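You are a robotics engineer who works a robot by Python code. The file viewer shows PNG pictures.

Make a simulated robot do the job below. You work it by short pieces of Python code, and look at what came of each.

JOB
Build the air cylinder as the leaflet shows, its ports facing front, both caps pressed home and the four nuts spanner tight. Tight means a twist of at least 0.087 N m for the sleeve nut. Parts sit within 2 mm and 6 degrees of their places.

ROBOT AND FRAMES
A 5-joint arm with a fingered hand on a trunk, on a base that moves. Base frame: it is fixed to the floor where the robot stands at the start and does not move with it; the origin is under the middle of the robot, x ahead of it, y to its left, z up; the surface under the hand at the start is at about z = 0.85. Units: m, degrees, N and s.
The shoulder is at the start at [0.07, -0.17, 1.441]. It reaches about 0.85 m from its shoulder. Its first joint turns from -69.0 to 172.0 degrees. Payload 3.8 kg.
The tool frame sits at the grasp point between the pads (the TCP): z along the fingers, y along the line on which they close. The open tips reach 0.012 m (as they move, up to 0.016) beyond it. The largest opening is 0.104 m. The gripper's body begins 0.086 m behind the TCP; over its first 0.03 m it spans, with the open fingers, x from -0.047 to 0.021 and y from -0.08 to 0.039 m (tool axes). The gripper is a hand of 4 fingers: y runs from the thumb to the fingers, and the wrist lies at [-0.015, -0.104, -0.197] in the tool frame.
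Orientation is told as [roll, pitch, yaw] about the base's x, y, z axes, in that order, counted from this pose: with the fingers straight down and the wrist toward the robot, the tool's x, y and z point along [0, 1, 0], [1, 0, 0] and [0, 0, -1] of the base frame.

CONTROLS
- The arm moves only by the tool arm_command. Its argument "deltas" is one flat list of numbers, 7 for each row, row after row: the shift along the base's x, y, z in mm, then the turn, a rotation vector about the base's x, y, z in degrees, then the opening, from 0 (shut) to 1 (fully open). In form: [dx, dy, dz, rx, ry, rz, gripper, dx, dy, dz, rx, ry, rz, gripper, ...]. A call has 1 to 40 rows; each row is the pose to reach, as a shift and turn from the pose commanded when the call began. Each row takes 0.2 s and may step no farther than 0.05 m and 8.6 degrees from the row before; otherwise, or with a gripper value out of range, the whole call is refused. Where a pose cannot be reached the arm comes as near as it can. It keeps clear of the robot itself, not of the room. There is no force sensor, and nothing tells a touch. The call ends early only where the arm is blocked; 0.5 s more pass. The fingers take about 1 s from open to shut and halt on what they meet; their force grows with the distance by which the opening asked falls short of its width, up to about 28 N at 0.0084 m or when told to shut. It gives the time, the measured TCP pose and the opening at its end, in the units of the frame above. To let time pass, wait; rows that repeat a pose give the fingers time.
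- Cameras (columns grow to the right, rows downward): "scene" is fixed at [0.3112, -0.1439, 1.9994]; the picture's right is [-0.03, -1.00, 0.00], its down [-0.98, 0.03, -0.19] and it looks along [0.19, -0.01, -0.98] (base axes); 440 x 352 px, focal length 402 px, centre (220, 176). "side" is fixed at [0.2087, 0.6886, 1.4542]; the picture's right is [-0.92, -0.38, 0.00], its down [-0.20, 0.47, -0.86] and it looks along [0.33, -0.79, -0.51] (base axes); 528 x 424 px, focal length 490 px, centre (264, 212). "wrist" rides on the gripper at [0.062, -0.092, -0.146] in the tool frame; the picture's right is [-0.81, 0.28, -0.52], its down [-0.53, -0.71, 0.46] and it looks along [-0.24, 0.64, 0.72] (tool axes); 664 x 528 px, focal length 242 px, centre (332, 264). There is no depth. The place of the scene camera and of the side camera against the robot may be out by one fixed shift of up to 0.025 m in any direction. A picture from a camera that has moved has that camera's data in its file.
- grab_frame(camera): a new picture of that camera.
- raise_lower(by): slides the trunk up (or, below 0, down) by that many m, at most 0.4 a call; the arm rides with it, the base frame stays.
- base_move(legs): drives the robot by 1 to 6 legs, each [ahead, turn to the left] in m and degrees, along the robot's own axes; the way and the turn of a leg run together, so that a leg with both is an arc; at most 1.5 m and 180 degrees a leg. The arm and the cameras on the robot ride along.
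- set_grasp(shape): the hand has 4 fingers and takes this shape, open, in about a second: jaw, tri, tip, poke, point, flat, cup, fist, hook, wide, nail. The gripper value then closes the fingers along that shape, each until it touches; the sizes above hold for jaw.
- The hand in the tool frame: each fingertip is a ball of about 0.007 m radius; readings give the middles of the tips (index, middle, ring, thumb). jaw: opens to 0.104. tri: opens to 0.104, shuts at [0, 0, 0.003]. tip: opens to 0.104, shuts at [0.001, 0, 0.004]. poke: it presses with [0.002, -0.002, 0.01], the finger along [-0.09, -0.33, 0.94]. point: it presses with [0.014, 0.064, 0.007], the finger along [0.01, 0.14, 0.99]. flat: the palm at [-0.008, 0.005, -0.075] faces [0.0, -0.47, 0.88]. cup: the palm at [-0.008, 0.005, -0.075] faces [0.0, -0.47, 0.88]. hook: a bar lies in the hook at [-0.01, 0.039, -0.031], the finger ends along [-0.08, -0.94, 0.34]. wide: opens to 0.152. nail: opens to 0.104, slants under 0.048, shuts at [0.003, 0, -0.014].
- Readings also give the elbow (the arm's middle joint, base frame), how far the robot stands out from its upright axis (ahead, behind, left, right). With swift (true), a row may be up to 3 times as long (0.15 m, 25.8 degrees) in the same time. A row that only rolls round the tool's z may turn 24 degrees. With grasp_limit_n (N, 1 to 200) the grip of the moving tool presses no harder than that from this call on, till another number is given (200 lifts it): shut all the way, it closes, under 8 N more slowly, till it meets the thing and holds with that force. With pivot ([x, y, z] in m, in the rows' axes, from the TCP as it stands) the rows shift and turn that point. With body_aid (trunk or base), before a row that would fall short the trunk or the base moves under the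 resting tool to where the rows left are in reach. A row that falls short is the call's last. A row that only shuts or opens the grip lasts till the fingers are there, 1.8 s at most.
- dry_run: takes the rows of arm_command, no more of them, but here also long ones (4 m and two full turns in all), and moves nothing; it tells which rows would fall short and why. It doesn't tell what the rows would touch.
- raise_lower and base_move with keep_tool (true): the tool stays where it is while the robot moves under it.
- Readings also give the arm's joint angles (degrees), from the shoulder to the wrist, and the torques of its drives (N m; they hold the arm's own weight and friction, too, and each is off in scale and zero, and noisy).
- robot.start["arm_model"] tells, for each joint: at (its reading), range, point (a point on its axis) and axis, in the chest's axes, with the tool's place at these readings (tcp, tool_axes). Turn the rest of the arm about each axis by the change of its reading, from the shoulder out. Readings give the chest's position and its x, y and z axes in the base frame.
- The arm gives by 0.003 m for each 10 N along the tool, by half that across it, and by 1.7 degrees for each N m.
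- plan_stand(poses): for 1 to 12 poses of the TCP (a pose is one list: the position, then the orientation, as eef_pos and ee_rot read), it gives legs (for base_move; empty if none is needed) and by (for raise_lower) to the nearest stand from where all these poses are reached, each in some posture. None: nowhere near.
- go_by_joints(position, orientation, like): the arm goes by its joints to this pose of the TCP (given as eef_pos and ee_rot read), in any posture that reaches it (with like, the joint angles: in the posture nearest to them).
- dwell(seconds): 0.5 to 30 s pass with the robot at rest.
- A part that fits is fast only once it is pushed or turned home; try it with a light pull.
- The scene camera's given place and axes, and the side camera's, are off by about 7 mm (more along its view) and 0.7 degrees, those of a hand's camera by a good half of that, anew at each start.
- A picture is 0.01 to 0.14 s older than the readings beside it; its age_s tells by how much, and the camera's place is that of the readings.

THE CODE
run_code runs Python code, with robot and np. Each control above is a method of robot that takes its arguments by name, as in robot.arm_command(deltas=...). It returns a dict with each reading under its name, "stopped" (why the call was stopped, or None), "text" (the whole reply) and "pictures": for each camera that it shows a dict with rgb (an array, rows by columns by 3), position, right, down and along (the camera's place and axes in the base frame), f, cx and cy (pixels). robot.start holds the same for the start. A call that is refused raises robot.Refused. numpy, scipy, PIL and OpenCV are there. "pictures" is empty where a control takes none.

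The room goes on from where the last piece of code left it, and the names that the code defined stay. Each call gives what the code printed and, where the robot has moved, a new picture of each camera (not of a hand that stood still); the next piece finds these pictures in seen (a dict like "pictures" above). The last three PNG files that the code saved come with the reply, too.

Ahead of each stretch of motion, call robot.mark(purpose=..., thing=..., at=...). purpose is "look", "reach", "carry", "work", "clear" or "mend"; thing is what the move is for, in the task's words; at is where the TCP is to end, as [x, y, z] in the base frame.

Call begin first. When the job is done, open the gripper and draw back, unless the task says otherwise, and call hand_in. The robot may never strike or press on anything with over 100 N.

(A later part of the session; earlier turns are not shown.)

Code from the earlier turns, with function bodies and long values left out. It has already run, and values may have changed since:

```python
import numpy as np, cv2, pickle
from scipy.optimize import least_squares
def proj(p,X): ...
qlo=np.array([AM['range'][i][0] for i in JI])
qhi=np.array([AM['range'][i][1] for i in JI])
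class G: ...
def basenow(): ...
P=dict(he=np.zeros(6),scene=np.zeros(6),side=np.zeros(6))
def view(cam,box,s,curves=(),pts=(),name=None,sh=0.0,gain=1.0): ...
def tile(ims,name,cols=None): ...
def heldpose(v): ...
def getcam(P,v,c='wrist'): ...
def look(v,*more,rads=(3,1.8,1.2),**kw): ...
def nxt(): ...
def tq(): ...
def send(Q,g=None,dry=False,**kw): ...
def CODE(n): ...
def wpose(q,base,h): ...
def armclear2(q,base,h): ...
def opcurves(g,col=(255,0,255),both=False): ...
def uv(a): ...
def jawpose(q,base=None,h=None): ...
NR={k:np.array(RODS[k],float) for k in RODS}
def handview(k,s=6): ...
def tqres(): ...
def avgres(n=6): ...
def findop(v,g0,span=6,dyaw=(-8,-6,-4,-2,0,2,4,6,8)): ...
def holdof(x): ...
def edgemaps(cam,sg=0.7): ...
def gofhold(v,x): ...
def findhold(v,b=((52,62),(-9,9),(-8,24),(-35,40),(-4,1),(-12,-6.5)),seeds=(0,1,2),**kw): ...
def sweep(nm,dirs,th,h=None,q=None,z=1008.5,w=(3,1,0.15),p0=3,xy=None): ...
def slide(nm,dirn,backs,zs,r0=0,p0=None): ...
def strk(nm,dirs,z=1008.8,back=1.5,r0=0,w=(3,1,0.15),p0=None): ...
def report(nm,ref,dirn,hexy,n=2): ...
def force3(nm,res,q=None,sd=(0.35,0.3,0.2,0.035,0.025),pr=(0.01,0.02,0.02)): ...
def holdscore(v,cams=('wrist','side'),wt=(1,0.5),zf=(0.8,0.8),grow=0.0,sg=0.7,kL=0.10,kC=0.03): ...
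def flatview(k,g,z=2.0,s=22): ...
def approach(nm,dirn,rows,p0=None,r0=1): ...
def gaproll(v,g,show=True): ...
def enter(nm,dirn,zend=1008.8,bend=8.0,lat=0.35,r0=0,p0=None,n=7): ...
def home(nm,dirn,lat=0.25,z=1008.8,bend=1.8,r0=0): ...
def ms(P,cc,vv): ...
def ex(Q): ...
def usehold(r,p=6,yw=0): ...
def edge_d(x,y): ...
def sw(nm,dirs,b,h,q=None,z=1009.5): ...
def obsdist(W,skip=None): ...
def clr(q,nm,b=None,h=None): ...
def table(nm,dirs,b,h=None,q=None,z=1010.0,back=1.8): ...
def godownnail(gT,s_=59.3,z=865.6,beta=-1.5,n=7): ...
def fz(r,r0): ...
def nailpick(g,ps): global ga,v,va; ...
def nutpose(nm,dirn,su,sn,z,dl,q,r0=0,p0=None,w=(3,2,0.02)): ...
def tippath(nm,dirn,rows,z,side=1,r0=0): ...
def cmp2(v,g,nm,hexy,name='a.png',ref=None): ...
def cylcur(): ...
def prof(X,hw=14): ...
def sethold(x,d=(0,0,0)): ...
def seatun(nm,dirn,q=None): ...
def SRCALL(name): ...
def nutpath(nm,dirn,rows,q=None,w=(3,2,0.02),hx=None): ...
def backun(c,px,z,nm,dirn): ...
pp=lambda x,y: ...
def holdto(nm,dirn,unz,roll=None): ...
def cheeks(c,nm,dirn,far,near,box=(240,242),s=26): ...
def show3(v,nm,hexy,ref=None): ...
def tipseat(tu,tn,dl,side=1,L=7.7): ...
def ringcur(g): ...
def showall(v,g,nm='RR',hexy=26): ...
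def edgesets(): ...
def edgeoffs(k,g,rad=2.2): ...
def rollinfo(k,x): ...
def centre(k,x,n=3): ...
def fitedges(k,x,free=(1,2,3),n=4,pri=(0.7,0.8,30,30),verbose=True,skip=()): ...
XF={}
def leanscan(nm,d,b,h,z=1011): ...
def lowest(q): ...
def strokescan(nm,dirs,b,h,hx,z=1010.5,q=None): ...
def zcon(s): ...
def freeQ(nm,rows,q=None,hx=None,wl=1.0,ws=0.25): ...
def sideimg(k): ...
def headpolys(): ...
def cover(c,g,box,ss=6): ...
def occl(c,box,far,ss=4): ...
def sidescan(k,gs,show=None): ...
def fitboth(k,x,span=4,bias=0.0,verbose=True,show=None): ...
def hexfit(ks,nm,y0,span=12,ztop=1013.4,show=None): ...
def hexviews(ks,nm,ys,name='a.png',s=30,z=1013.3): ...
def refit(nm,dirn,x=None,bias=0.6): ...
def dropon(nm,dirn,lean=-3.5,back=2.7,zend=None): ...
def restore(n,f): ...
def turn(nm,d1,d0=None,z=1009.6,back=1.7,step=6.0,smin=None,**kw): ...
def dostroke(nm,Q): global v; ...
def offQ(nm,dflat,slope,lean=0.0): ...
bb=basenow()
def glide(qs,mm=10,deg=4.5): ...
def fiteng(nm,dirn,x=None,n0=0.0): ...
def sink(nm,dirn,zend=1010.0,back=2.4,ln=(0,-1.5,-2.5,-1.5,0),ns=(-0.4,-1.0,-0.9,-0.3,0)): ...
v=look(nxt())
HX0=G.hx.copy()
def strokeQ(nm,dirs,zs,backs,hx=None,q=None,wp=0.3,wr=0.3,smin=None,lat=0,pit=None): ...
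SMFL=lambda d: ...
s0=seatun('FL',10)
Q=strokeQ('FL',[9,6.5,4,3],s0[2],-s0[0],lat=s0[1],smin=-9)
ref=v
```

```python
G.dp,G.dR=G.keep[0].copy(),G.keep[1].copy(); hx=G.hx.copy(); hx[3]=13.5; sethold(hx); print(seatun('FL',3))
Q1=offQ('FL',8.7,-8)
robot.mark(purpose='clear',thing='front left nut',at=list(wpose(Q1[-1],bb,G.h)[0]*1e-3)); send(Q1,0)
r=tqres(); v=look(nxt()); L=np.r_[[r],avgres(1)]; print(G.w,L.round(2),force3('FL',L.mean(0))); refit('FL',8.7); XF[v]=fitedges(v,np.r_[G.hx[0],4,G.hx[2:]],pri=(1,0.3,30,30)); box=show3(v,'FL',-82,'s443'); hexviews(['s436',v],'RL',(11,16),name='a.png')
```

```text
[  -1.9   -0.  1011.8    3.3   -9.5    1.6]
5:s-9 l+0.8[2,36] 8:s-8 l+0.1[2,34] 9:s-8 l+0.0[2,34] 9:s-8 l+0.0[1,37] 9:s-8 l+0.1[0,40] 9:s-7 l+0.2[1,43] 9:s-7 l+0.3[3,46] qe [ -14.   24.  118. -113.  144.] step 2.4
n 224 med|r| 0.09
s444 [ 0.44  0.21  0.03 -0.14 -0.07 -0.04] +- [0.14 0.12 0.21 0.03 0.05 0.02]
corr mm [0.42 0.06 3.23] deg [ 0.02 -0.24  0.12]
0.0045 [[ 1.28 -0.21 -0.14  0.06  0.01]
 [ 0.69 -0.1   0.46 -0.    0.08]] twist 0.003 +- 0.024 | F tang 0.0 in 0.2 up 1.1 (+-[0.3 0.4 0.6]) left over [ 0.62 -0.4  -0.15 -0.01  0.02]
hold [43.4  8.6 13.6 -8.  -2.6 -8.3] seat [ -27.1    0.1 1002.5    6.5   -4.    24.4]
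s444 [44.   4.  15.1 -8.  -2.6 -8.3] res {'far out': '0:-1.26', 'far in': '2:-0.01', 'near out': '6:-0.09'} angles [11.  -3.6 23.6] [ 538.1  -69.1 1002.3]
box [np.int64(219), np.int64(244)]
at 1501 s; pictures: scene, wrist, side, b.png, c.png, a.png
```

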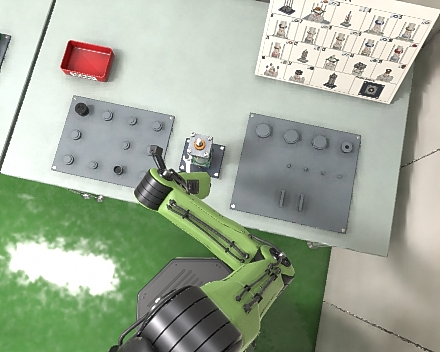

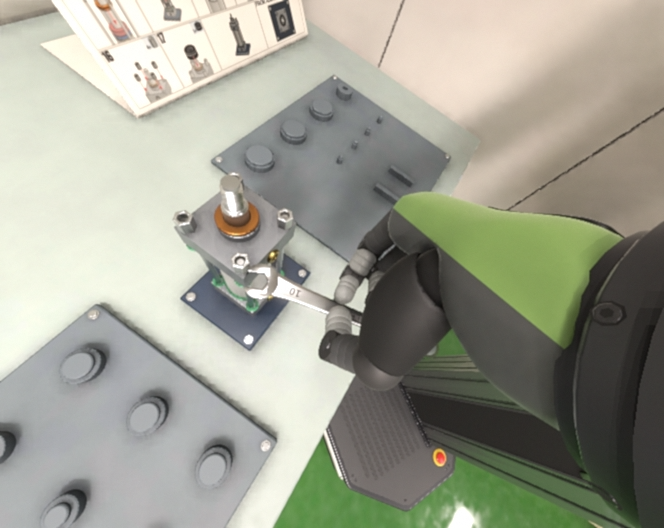

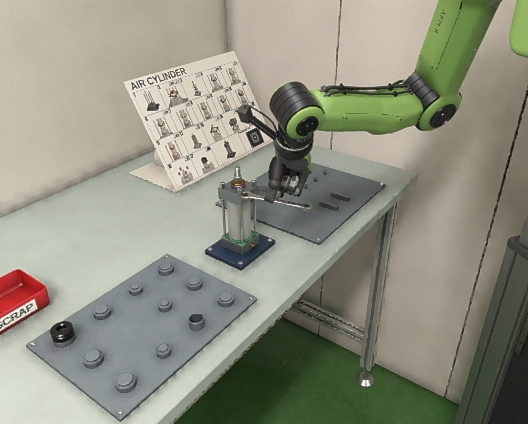

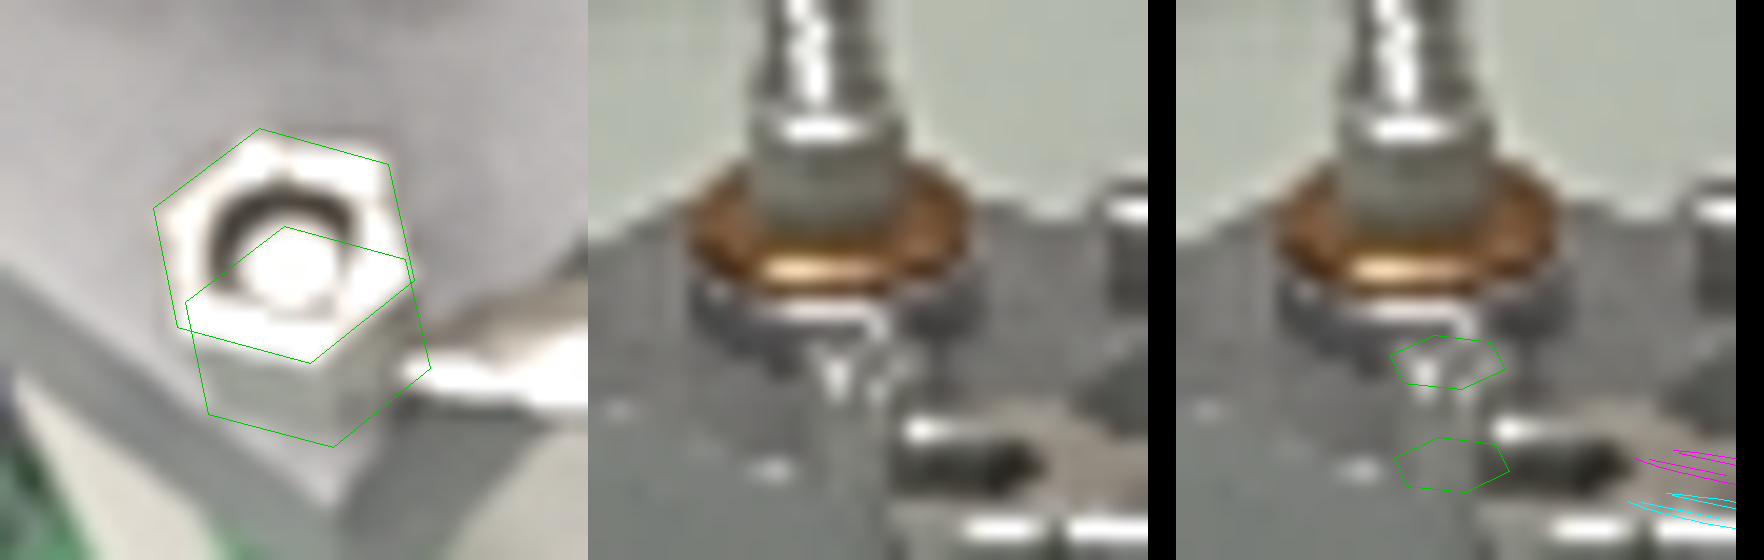

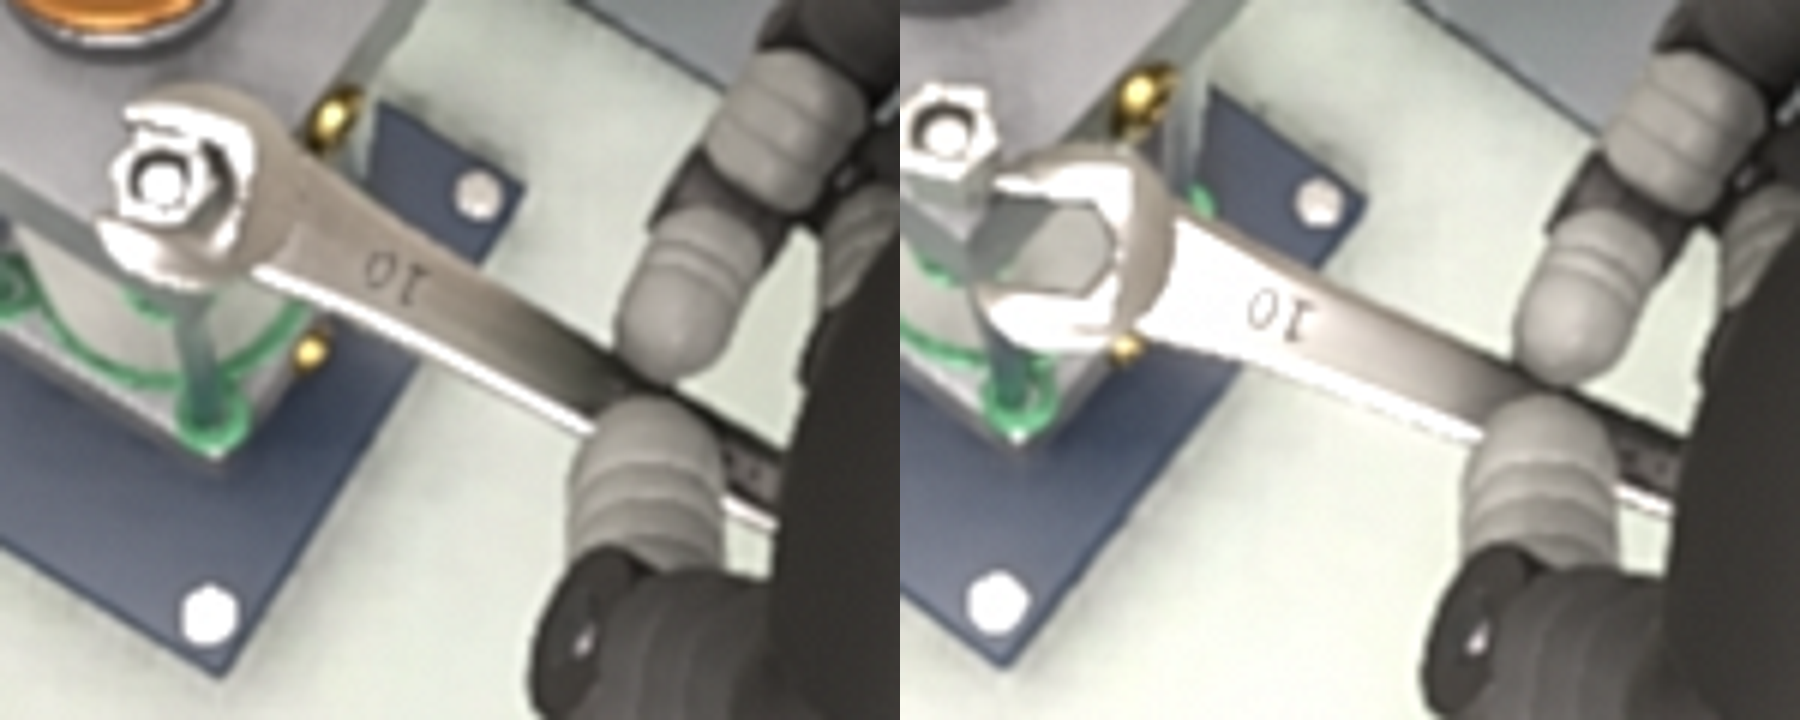

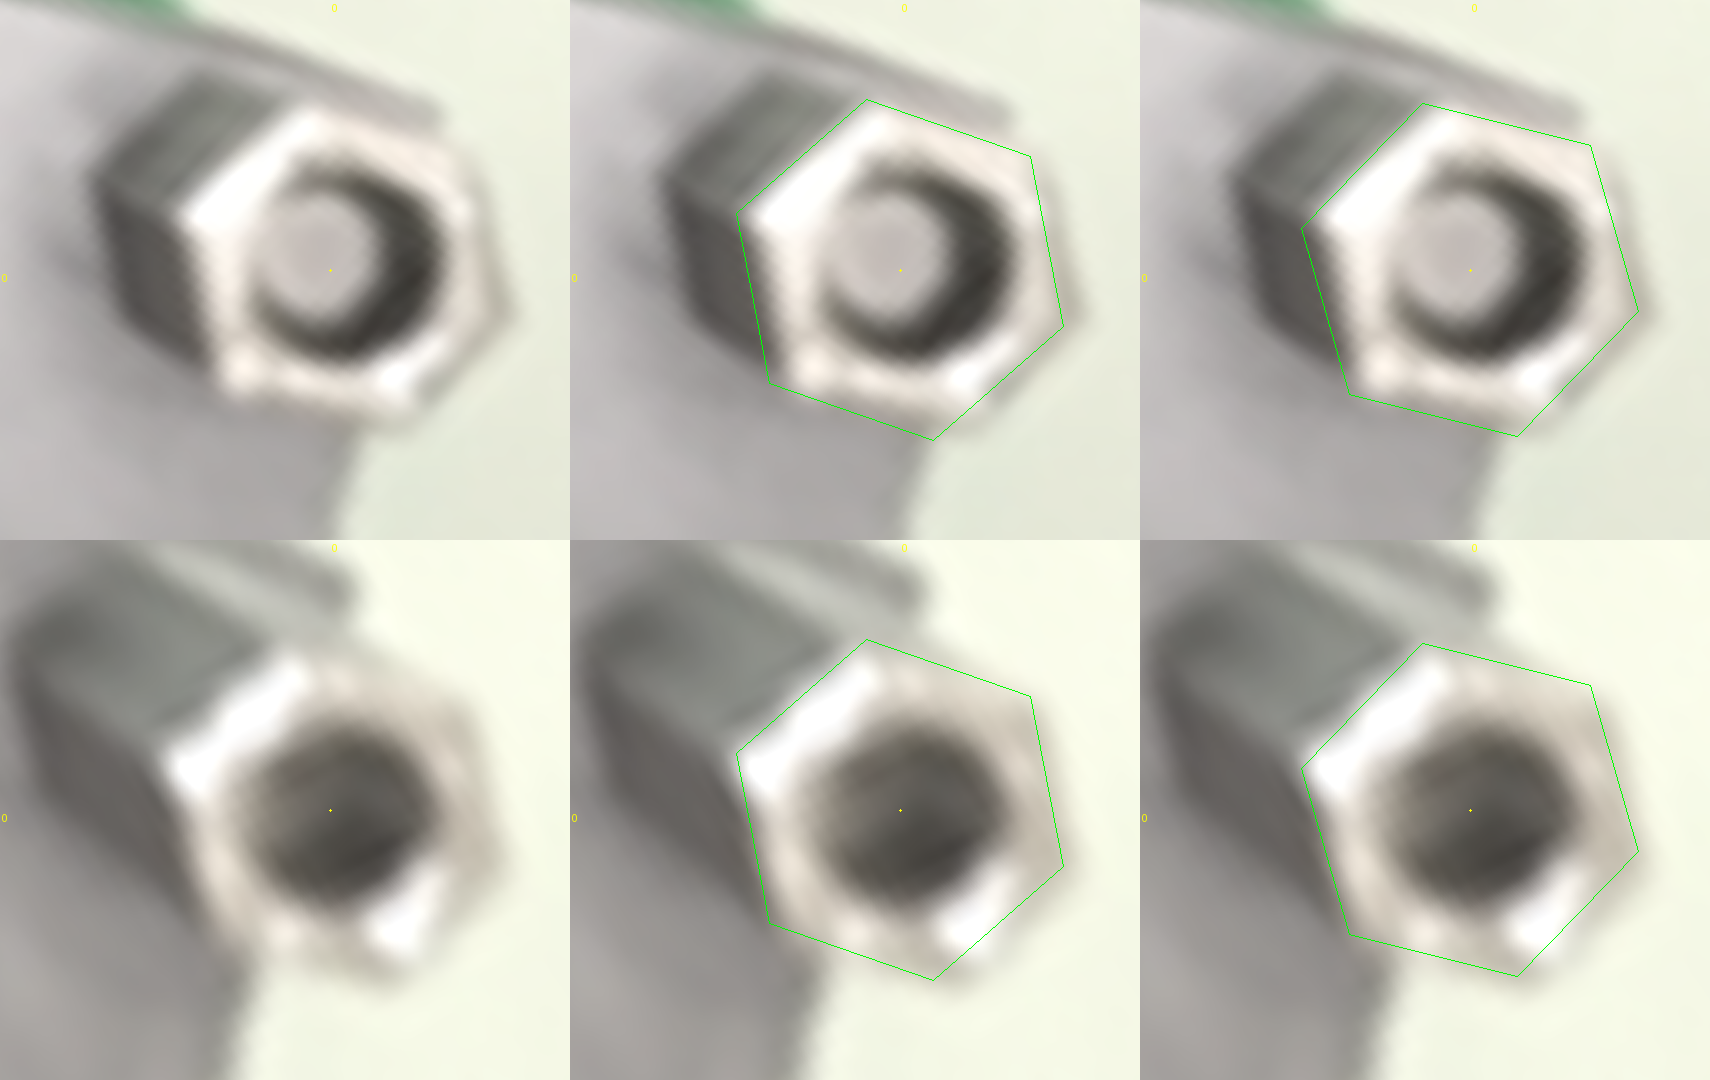

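```python
for n in ['refit','fitedges','findhold','sethold','seatun','dropon','fiteng','sink']:
    try: SRCALL(n)
    except Exception as e: print(n,e)
```

```text
refit cannot access local variable 'last' where it is not associated with a value
fitedges cannot access local variable 'last' where it is not associated with a value
# 649 def findhold(v,b=((52,62),(-9,9),(-8,24),(-35,40),(-4,1),(-12,-6.5)),seeds=(0,1,2),**kw):
    sc=holdscore(v,**kw); out=[]
    for s in seeds:
        r=differential_evolution(lambda x:-sc(x),b,seed=s,popsize=14,maxiter=70,tol=1e-3,polish=False); out.append((r.fun,r.x)); print('score %.3f'%-r.fun,r.x.round(1),'seat',holdof(r.x)[0].round(1))
    return min(out,key=lambda o:o[0])[1]
# 707 def sethold(x,d=(0,0,0)):
    ho,hR=holdof(list(x)); G.ho=(ho+hR@np.array(d,float))*1e-3; G.hR=hR; G.hx=np.array(x,float)
# 707 def seatun(nm,dirn,q=None):
    c,a=jawpose(G.q if q is None else q); d=c[:2]-NR[nm]; return np.r_[d@uv(dirn),d@uv(dirn+90),c[2],a].round(1)
dropon cannot access local variable 'last' where it is not associated with a value
fiteng cannot access local variable 'last' where it is not associated with a value
sink cannot access local variable 'last' where it is not associated with a value
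at 1501 s; pictures: none, as the robot has not moved
```

```python
import re
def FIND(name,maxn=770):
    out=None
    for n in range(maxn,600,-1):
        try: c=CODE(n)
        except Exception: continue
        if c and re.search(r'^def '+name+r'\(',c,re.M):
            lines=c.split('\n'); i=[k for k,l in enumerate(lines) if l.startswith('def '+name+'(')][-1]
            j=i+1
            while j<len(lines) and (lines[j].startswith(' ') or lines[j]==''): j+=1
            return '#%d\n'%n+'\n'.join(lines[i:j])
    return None
for n in ['refit','fitedges','dropon','fiteng','sink']:
    print(FIND(n))
```

```text
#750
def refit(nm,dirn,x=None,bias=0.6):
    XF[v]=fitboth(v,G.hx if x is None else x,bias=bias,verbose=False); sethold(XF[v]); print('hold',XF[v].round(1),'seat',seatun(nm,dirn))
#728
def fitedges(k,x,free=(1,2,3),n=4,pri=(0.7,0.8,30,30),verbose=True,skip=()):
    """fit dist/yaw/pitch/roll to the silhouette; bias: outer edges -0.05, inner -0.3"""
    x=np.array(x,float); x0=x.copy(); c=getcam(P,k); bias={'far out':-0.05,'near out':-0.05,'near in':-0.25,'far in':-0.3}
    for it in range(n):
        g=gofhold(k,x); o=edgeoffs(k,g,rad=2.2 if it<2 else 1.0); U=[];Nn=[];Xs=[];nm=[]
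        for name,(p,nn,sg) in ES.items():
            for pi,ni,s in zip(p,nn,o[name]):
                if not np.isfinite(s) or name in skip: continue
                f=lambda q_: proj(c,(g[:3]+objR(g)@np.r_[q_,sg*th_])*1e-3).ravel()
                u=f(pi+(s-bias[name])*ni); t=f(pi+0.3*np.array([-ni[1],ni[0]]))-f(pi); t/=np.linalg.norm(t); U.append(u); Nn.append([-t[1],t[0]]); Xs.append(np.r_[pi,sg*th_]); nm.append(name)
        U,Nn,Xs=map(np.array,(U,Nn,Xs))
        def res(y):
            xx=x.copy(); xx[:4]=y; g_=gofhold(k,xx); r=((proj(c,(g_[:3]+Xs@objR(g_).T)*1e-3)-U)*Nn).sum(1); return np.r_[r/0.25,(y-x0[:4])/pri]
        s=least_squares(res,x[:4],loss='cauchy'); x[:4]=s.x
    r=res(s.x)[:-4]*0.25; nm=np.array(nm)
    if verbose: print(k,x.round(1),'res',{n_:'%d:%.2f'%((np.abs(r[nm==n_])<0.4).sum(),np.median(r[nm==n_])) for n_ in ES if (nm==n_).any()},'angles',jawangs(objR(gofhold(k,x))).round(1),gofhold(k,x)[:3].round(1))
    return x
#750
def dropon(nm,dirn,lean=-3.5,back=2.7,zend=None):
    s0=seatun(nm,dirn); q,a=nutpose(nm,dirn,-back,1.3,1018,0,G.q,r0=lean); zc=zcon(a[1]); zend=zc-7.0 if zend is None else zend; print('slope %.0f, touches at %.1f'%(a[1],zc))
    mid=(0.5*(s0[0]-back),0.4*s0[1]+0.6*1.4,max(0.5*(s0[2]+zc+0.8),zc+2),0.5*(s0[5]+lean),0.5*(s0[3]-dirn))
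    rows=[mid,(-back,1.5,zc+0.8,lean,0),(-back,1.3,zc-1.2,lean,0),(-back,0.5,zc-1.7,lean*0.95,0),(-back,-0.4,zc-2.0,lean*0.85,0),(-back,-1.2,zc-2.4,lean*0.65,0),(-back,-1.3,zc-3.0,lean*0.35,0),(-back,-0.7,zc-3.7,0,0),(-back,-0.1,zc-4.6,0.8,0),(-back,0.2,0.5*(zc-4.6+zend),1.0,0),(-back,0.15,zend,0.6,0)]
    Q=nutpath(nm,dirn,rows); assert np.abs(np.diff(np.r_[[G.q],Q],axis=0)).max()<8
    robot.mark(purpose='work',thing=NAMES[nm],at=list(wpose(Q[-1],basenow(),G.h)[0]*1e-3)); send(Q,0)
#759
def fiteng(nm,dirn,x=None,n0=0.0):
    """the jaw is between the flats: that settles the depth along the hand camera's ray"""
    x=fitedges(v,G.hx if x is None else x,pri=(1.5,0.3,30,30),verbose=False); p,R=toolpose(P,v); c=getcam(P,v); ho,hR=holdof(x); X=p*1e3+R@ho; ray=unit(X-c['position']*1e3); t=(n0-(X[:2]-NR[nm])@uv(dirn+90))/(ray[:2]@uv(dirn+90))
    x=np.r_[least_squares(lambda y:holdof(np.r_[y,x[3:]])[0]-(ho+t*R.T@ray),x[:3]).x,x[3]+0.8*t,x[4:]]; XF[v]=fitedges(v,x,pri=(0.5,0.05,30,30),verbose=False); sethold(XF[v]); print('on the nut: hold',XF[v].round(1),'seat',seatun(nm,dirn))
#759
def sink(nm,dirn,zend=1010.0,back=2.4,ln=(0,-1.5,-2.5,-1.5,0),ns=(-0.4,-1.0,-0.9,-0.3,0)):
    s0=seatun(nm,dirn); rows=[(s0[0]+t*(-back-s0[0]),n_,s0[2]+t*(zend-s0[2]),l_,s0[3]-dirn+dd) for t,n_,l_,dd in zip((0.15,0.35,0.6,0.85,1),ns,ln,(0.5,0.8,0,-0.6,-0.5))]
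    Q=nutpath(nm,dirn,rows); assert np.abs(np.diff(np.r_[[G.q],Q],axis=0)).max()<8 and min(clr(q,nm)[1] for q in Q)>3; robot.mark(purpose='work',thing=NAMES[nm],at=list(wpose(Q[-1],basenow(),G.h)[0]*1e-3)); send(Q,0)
at 1501 s; pictures: none, as the robot has not moved
```

```python
for n in ['fitboth','show3','turn','dostroke','offQ','nutpath','nutpose','viaopt','zcon','holdof','freeQ','glide','strokeQ']:
    print(FIND(n))
```

```text
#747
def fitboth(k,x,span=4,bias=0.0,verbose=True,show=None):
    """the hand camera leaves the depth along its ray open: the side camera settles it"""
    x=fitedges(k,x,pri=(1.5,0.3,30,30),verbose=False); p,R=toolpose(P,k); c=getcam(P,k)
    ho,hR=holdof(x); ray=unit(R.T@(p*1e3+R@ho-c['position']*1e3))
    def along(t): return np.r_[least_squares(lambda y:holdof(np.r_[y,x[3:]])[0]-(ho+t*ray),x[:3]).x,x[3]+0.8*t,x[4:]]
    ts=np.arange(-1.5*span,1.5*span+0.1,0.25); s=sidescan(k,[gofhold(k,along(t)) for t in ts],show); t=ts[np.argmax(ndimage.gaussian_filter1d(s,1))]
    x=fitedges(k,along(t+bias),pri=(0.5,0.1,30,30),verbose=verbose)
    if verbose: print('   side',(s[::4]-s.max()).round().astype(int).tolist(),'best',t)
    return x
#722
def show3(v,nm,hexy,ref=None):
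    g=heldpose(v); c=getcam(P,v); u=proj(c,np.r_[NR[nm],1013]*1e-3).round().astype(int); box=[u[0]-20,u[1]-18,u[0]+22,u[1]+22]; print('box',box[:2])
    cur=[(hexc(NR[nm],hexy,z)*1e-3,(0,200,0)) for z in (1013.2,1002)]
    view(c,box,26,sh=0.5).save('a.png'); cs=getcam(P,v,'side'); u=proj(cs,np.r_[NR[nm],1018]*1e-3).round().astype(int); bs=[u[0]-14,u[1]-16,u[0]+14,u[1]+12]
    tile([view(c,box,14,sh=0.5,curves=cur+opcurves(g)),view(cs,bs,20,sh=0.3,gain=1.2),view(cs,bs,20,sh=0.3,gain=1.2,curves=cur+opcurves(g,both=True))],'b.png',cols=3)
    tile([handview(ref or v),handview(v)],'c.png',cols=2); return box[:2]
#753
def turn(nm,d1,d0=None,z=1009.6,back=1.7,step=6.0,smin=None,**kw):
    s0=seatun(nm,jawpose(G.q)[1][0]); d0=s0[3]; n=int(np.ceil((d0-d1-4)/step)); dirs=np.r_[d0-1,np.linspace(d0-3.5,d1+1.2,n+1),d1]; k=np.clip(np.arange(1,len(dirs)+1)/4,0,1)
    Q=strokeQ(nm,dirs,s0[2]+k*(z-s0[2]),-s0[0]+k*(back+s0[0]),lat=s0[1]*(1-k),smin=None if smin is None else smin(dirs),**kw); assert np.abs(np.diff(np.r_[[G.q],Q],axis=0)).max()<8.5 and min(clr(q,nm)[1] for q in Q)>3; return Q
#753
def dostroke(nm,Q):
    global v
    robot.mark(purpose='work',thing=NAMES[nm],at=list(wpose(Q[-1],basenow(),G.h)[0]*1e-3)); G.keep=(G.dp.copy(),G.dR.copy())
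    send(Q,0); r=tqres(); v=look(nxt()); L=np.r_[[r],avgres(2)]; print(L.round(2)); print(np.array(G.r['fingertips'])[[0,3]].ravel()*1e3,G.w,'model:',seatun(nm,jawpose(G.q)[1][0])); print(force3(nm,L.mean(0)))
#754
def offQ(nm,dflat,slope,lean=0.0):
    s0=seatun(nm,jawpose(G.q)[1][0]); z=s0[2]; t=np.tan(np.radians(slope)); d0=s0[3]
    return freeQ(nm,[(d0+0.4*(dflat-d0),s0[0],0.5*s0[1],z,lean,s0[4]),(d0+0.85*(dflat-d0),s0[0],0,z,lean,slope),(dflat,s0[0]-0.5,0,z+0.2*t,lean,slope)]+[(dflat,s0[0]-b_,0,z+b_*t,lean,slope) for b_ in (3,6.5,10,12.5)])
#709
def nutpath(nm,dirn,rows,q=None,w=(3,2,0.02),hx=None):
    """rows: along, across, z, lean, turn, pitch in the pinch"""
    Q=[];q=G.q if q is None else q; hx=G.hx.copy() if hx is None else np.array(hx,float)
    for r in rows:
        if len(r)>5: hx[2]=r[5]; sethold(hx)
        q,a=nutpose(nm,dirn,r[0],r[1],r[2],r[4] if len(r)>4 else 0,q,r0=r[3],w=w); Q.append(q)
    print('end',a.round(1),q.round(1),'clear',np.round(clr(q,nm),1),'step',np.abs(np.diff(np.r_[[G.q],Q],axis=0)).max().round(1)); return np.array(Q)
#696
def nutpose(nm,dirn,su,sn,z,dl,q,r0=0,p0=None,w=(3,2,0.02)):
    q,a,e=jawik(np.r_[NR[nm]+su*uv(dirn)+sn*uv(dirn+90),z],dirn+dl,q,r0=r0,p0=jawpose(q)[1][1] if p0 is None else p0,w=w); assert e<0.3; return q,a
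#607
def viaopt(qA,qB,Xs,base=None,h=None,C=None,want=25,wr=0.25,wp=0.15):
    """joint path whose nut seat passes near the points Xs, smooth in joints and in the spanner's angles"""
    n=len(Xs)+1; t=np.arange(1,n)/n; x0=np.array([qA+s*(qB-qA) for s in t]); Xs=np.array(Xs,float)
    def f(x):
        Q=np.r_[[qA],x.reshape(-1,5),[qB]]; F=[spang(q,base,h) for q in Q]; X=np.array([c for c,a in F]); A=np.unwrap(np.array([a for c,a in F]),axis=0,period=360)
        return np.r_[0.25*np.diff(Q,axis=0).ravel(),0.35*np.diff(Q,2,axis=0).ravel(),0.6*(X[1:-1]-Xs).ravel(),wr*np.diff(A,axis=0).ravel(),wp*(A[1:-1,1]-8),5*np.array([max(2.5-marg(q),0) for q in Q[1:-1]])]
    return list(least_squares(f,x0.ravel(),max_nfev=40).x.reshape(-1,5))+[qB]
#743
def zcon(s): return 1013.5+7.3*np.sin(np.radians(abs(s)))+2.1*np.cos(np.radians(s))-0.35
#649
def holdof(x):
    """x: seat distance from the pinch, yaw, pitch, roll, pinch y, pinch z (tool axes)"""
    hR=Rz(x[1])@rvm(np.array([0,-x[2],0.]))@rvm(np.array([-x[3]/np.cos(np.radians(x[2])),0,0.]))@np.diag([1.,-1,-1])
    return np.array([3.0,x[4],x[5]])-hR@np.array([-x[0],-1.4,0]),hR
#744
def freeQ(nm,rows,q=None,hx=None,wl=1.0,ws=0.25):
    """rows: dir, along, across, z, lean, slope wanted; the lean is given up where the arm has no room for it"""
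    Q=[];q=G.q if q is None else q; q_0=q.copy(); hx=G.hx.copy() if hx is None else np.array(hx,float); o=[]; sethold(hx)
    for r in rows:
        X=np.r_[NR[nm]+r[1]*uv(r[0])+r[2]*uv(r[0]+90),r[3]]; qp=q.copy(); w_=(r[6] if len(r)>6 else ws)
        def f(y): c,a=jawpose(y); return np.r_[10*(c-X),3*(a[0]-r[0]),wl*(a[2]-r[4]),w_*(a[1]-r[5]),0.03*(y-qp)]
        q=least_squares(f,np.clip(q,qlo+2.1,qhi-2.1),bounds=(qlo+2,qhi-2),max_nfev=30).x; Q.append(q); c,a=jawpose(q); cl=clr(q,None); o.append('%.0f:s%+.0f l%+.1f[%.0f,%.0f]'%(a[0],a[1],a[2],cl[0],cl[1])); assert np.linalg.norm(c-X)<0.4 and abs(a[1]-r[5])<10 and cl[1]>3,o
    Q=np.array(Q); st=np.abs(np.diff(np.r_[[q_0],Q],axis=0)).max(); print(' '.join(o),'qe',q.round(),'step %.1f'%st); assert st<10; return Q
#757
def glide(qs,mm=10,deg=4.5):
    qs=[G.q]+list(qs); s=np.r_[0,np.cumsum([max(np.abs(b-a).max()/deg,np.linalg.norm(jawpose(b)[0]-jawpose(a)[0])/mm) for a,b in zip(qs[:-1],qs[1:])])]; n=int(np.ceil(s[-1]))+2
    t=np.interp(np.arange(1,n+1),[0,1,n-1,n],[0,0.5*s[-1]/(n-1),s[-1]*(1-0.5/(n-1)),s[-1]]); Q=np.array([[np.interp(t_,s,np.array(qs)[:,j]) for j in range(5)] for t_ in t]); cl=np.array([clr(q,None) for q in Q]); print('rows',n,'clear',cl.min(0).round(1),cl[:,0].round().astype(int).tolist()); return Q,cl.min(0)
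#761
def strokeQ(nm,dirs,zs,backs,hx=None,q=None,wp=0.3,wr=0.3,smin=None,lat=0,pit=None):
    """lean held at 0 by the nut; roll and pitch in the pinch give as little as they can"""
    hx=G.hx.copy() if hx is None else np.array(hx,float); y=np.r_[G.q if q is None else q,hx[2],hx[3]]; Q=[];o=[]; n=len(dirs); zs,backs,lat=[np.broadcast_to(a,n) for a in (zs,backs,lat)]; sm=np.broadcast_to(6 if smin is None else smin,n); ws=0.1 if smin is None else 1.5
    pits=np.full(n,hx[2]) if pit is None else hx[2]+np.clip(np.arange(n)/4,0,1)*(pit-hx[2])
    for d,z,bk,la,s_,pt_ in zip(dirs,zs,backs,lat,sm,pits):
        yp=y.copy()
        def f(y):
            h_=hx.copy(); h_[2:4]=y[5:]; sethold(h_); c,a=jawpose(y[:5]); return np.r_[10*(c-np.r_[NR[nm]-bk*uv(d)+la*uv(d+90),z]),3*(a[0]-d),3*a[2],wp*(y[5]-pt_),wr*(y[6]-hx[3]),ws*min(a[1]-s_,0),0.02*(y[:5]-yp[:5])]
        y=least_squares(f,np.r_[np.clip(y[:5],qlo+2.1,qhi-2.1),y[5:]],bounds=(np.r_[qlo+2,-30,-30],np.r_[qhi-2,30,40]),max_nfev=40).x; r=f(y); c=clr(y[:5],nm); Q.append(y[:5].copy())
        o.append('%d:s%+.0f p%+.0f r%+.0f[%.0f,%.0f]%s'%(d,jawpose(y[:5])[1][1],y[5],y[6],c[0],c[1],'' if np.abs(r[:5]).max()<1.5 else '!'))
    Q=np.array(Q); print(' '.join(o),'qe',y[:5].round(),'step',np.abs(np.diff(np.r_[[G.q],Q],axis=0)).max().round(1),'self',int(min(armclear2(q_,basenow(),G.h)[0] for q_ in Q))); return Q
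at 1501 s; pictures: none, as the robot has not moved
```

```python
print(v,G.w,G.q.round(1))
x=findhold(v,b=((52,62),(-9,9),(-8,30),(-35,40),(-4,1),(-12,-6.5)),seeds=(0,1))
x2=fitedges(v,x,pri=(1.5,1.0,30,30))
sethold(x2); print(seatun('FL',8.7))
g=heldpose(v); c=getcam(P,v); u=proj(c,g[:3]*1e-3).ravel().round().astype(int); print(u)
box=[u[0]-30,u[1]-25,u[0]+30,u[1]+45]
tile([view(c,box,12,sh=0.5),view(c,box,12,sh=0.5,curves=opcurves(g))],'a.png',cols=2)
cs=getcam(P,v,'side'); u=proj(cs,g[:3]*1e-3).ravel().round().astype(int); bs=[u[0]-25,u[1]-25,u[0]+35,u[1]+25]
tile([view(cs,bs,14,sh=0.3,gain=1.2),view(cs,bs,14,sh=0.3,gain=1.2,curves=opcurves(g,both=True))],'b.png',cols=2)
tile([handview('s443'),handview(v)],'c.png',cols=2)
```

```text
s444 0.0045 [ -13.8   23.8  117.5 -113.   143.8]
score 1.863 [ 54.6  -3.   12.7  29.2  -3.5 -10. ] seat [56.  -7.6  2.7]
score 1.863 [ 54.6  -3.   12.8  29.3  -3.6 -10. ] seat [56.  -7.6  2.7]
s444 [ 55.6  -8.5   2.5   5.4  -3.6 -10. ] res {'far out': '3:-0.34', 'near in': '5:-0.11', 'far in': '6:-0.14', 'near out': '5:-0.09'} angles [ 21.  -13.9   3.8] [ 547.7  -60.8 1017.8]
[ -14.9   10.2 1017.8   21.   -13.9    3.8]
[258 280]
at 1501 s; pictures: a.png, b.png, c.png
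```

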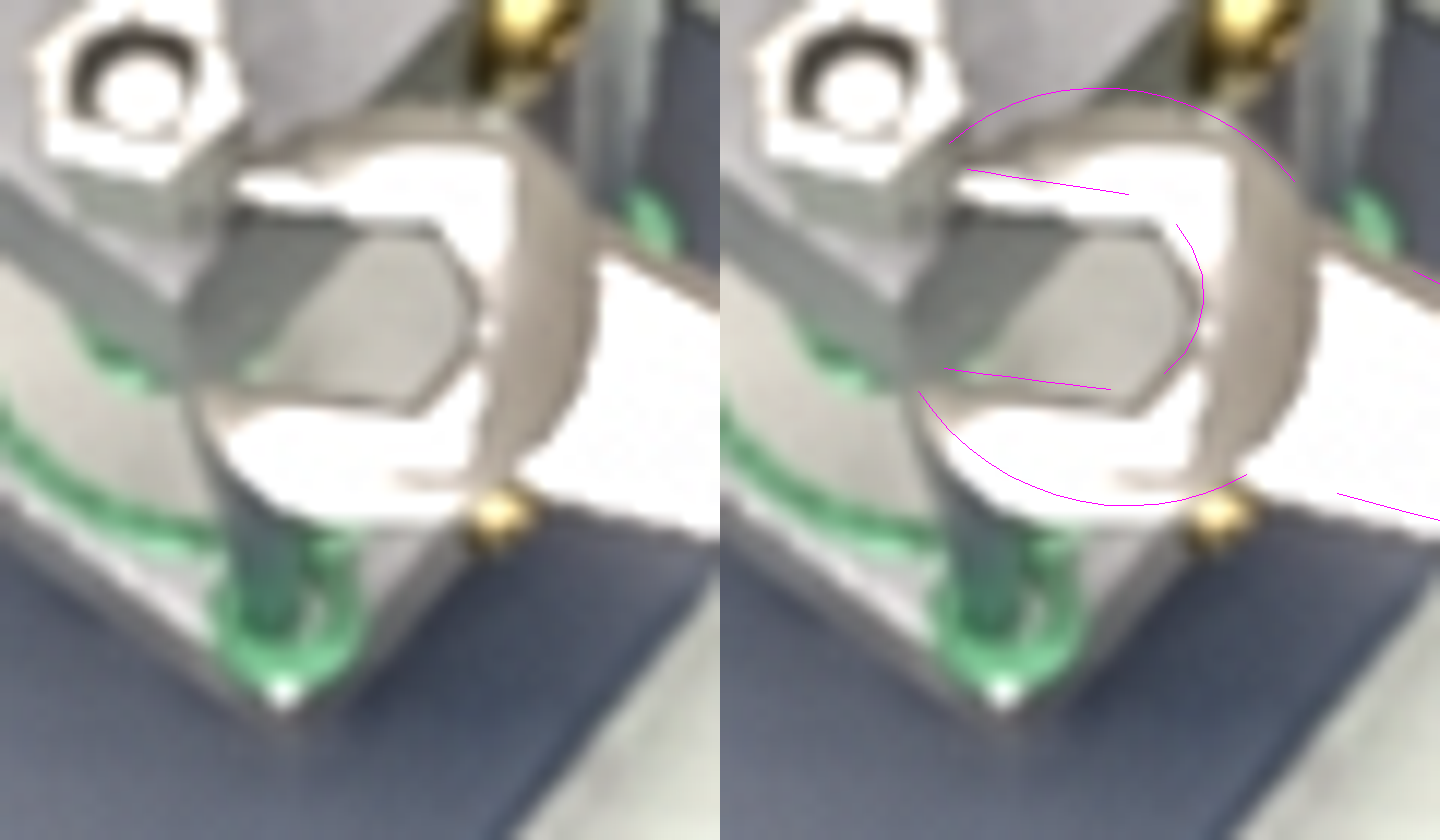

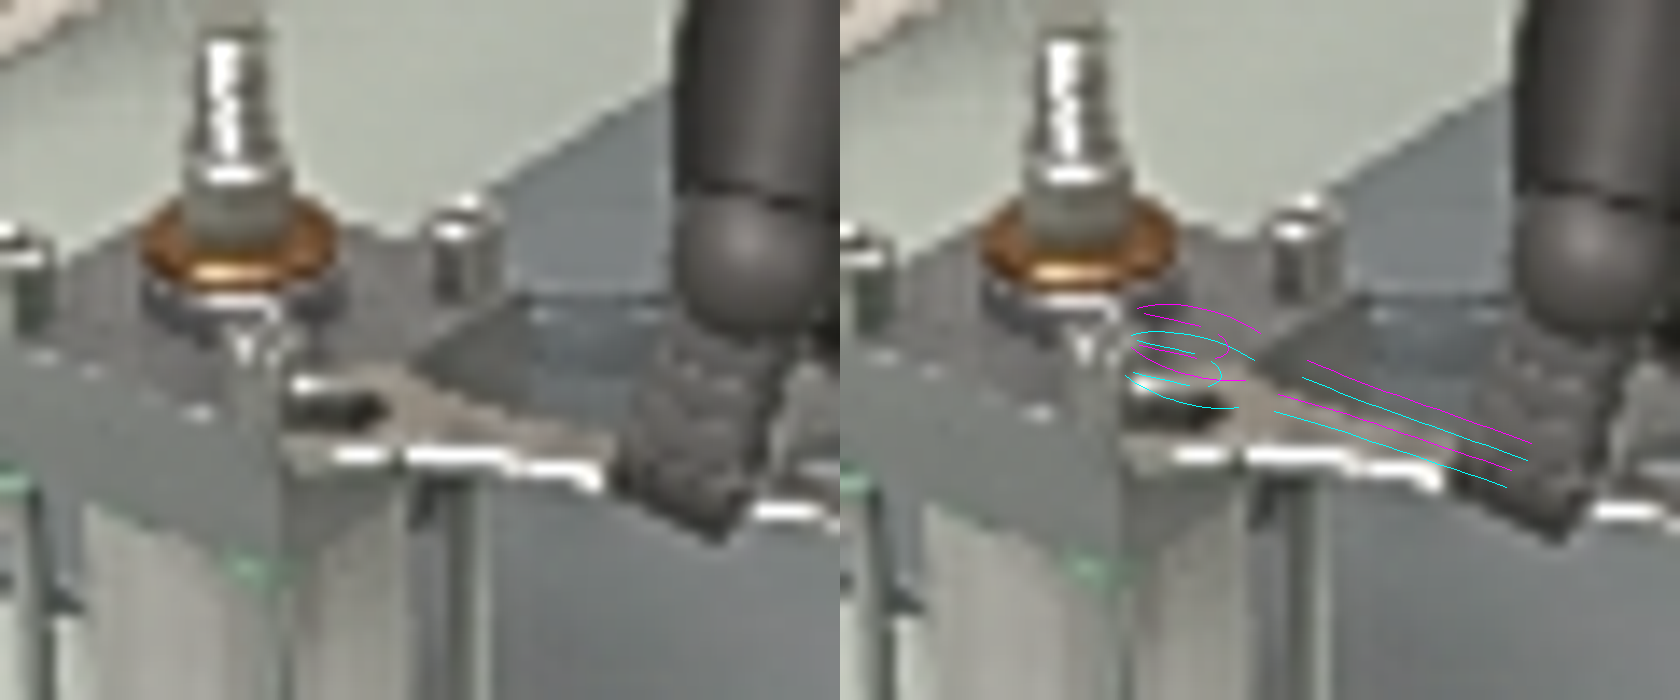

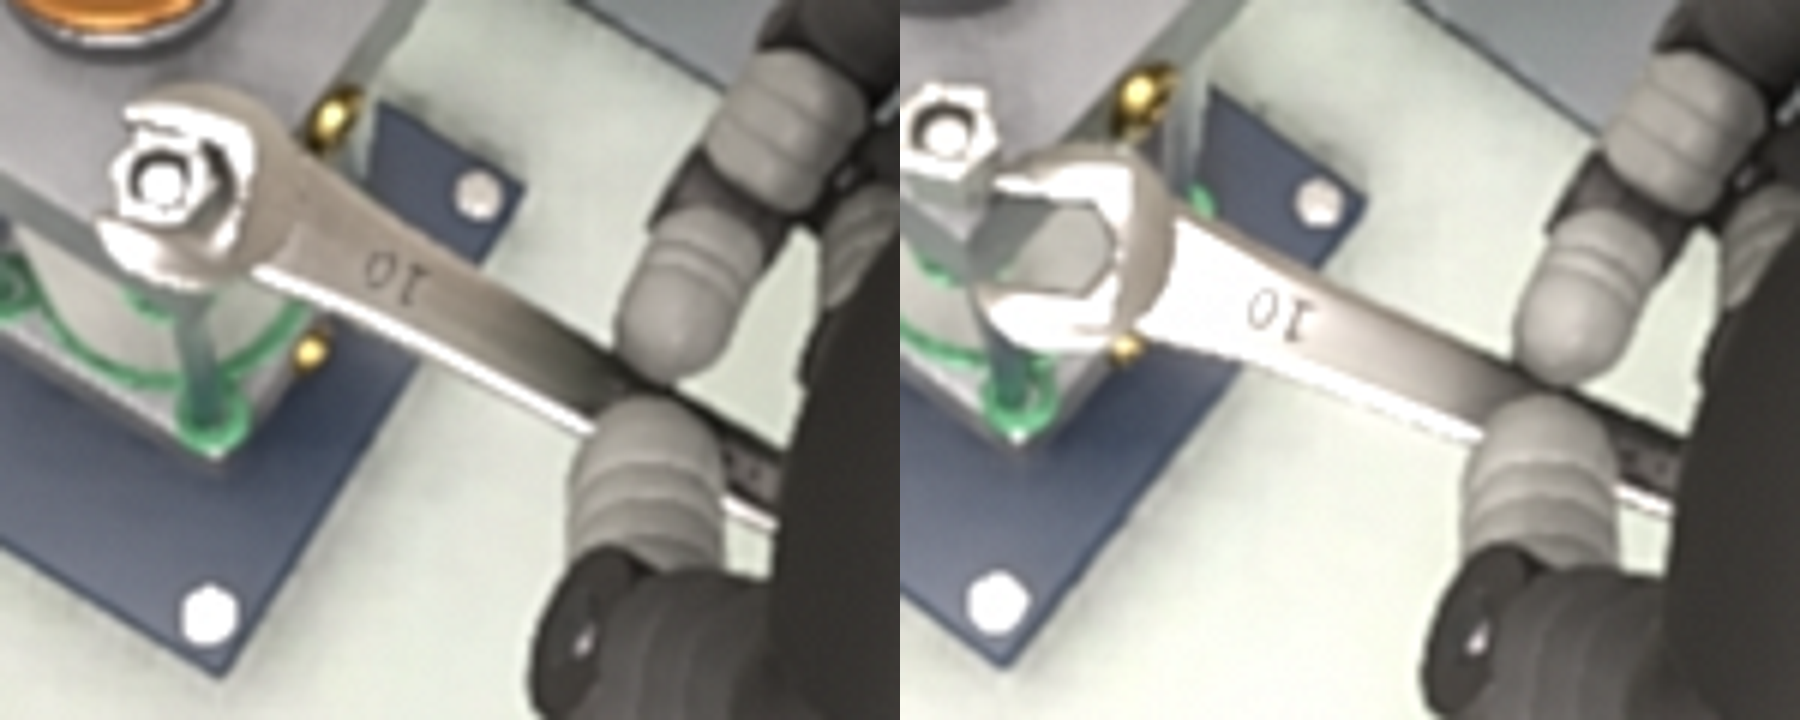

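```python
uw=np.array([box[0]+378/12-0.5,box[1]+316/12-0.5]); us=np.array([bs[0]+340/14-0.5,bs[1]+414/14-0.5])
def res(y):
    g=gofhold(v,np.r_[y,12,-2.6,-8.3]); return np.r_[(proj(c,g[:3]*1e-3).ravel()-uw)/0.3,(proj(cs,g[:3]*1e-3).ravel()-us)/0.5]
s=least_squares(res,[56,3,12]); print(s.x.round(1),s.fun.round(1)); 
for r0_ in (5,15,25):
    x2=fitedges(v,np.r_[s.x,r0_,-2.6,-8.3],pri=(0.7,0.3,2,30))
x2=fitedges(v,np.r_[s.x,15,-2.6,-8.3],pri=(0.7,0.3,2,30)); sethold(x2); print(seatun('FL',8.7)); g=heldpose(v)
tile([view(c,box,12,sh=0.5),view(c,box,12,sh=0.5,curves=opcurves(g))],'a.png',cols=2)
tile([view(cs,bs,14,sh=0.3,gain=1.2),view(cs,bs,14,sh=0.3,gain=1.2,curves=opcurves(g,both=True))],'b.png',cols=2)
```

```text
[54.8 -4.5  9.9] [-0.4 -0.   2.1  0. ]
s444 [54.3 -4.6  8.8 11.2 -2.6 -8.3] res {'far out': '5:-0.44', 'near in': '5:-0.09', 'far in': '4:-1.45', 'near out': '4:-1.09'} angles [17.5 -5.8  0.7] [ 548.1  -63.6 1009.1]
s444 [54.3 -4.6  8.7 11.  -2.6 -8.3] res {'far out': '5:-0.51', 'near in': '6:-0.05', 'far in': '4:-1.44', 'near out': '4:-1.20'} angles [17.6 -5.9  0.9] [ 548.1  -63.6 1009.1]
s444 [54.4 -8.1  3.6 15.1 -2.6 -8.3] res {'far out': '5:-0.31', 'near in': '2:-1.60', 'far in': '4:-1.71', 'near out': '4:-1.19'} angles [ 18.9 -10.3  -5.1] [ 547.3  -61.5 1014.4]
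s444 [54.3 -4.6  8.7 11.  -2.6 -8.3] res {'far out': '5:-0.51', 'near in': '6:-0.05', 'far in': '4:-1.44', 'near out': '4:-1.20'} angles [17.6 -5.9  0.9] [ 548.1  -63.6 1009.1]
[ -14.9    7.4 1009.1   17.6   -5.9    0.9]
at 1501 s; pictures: a.png, b.png
```

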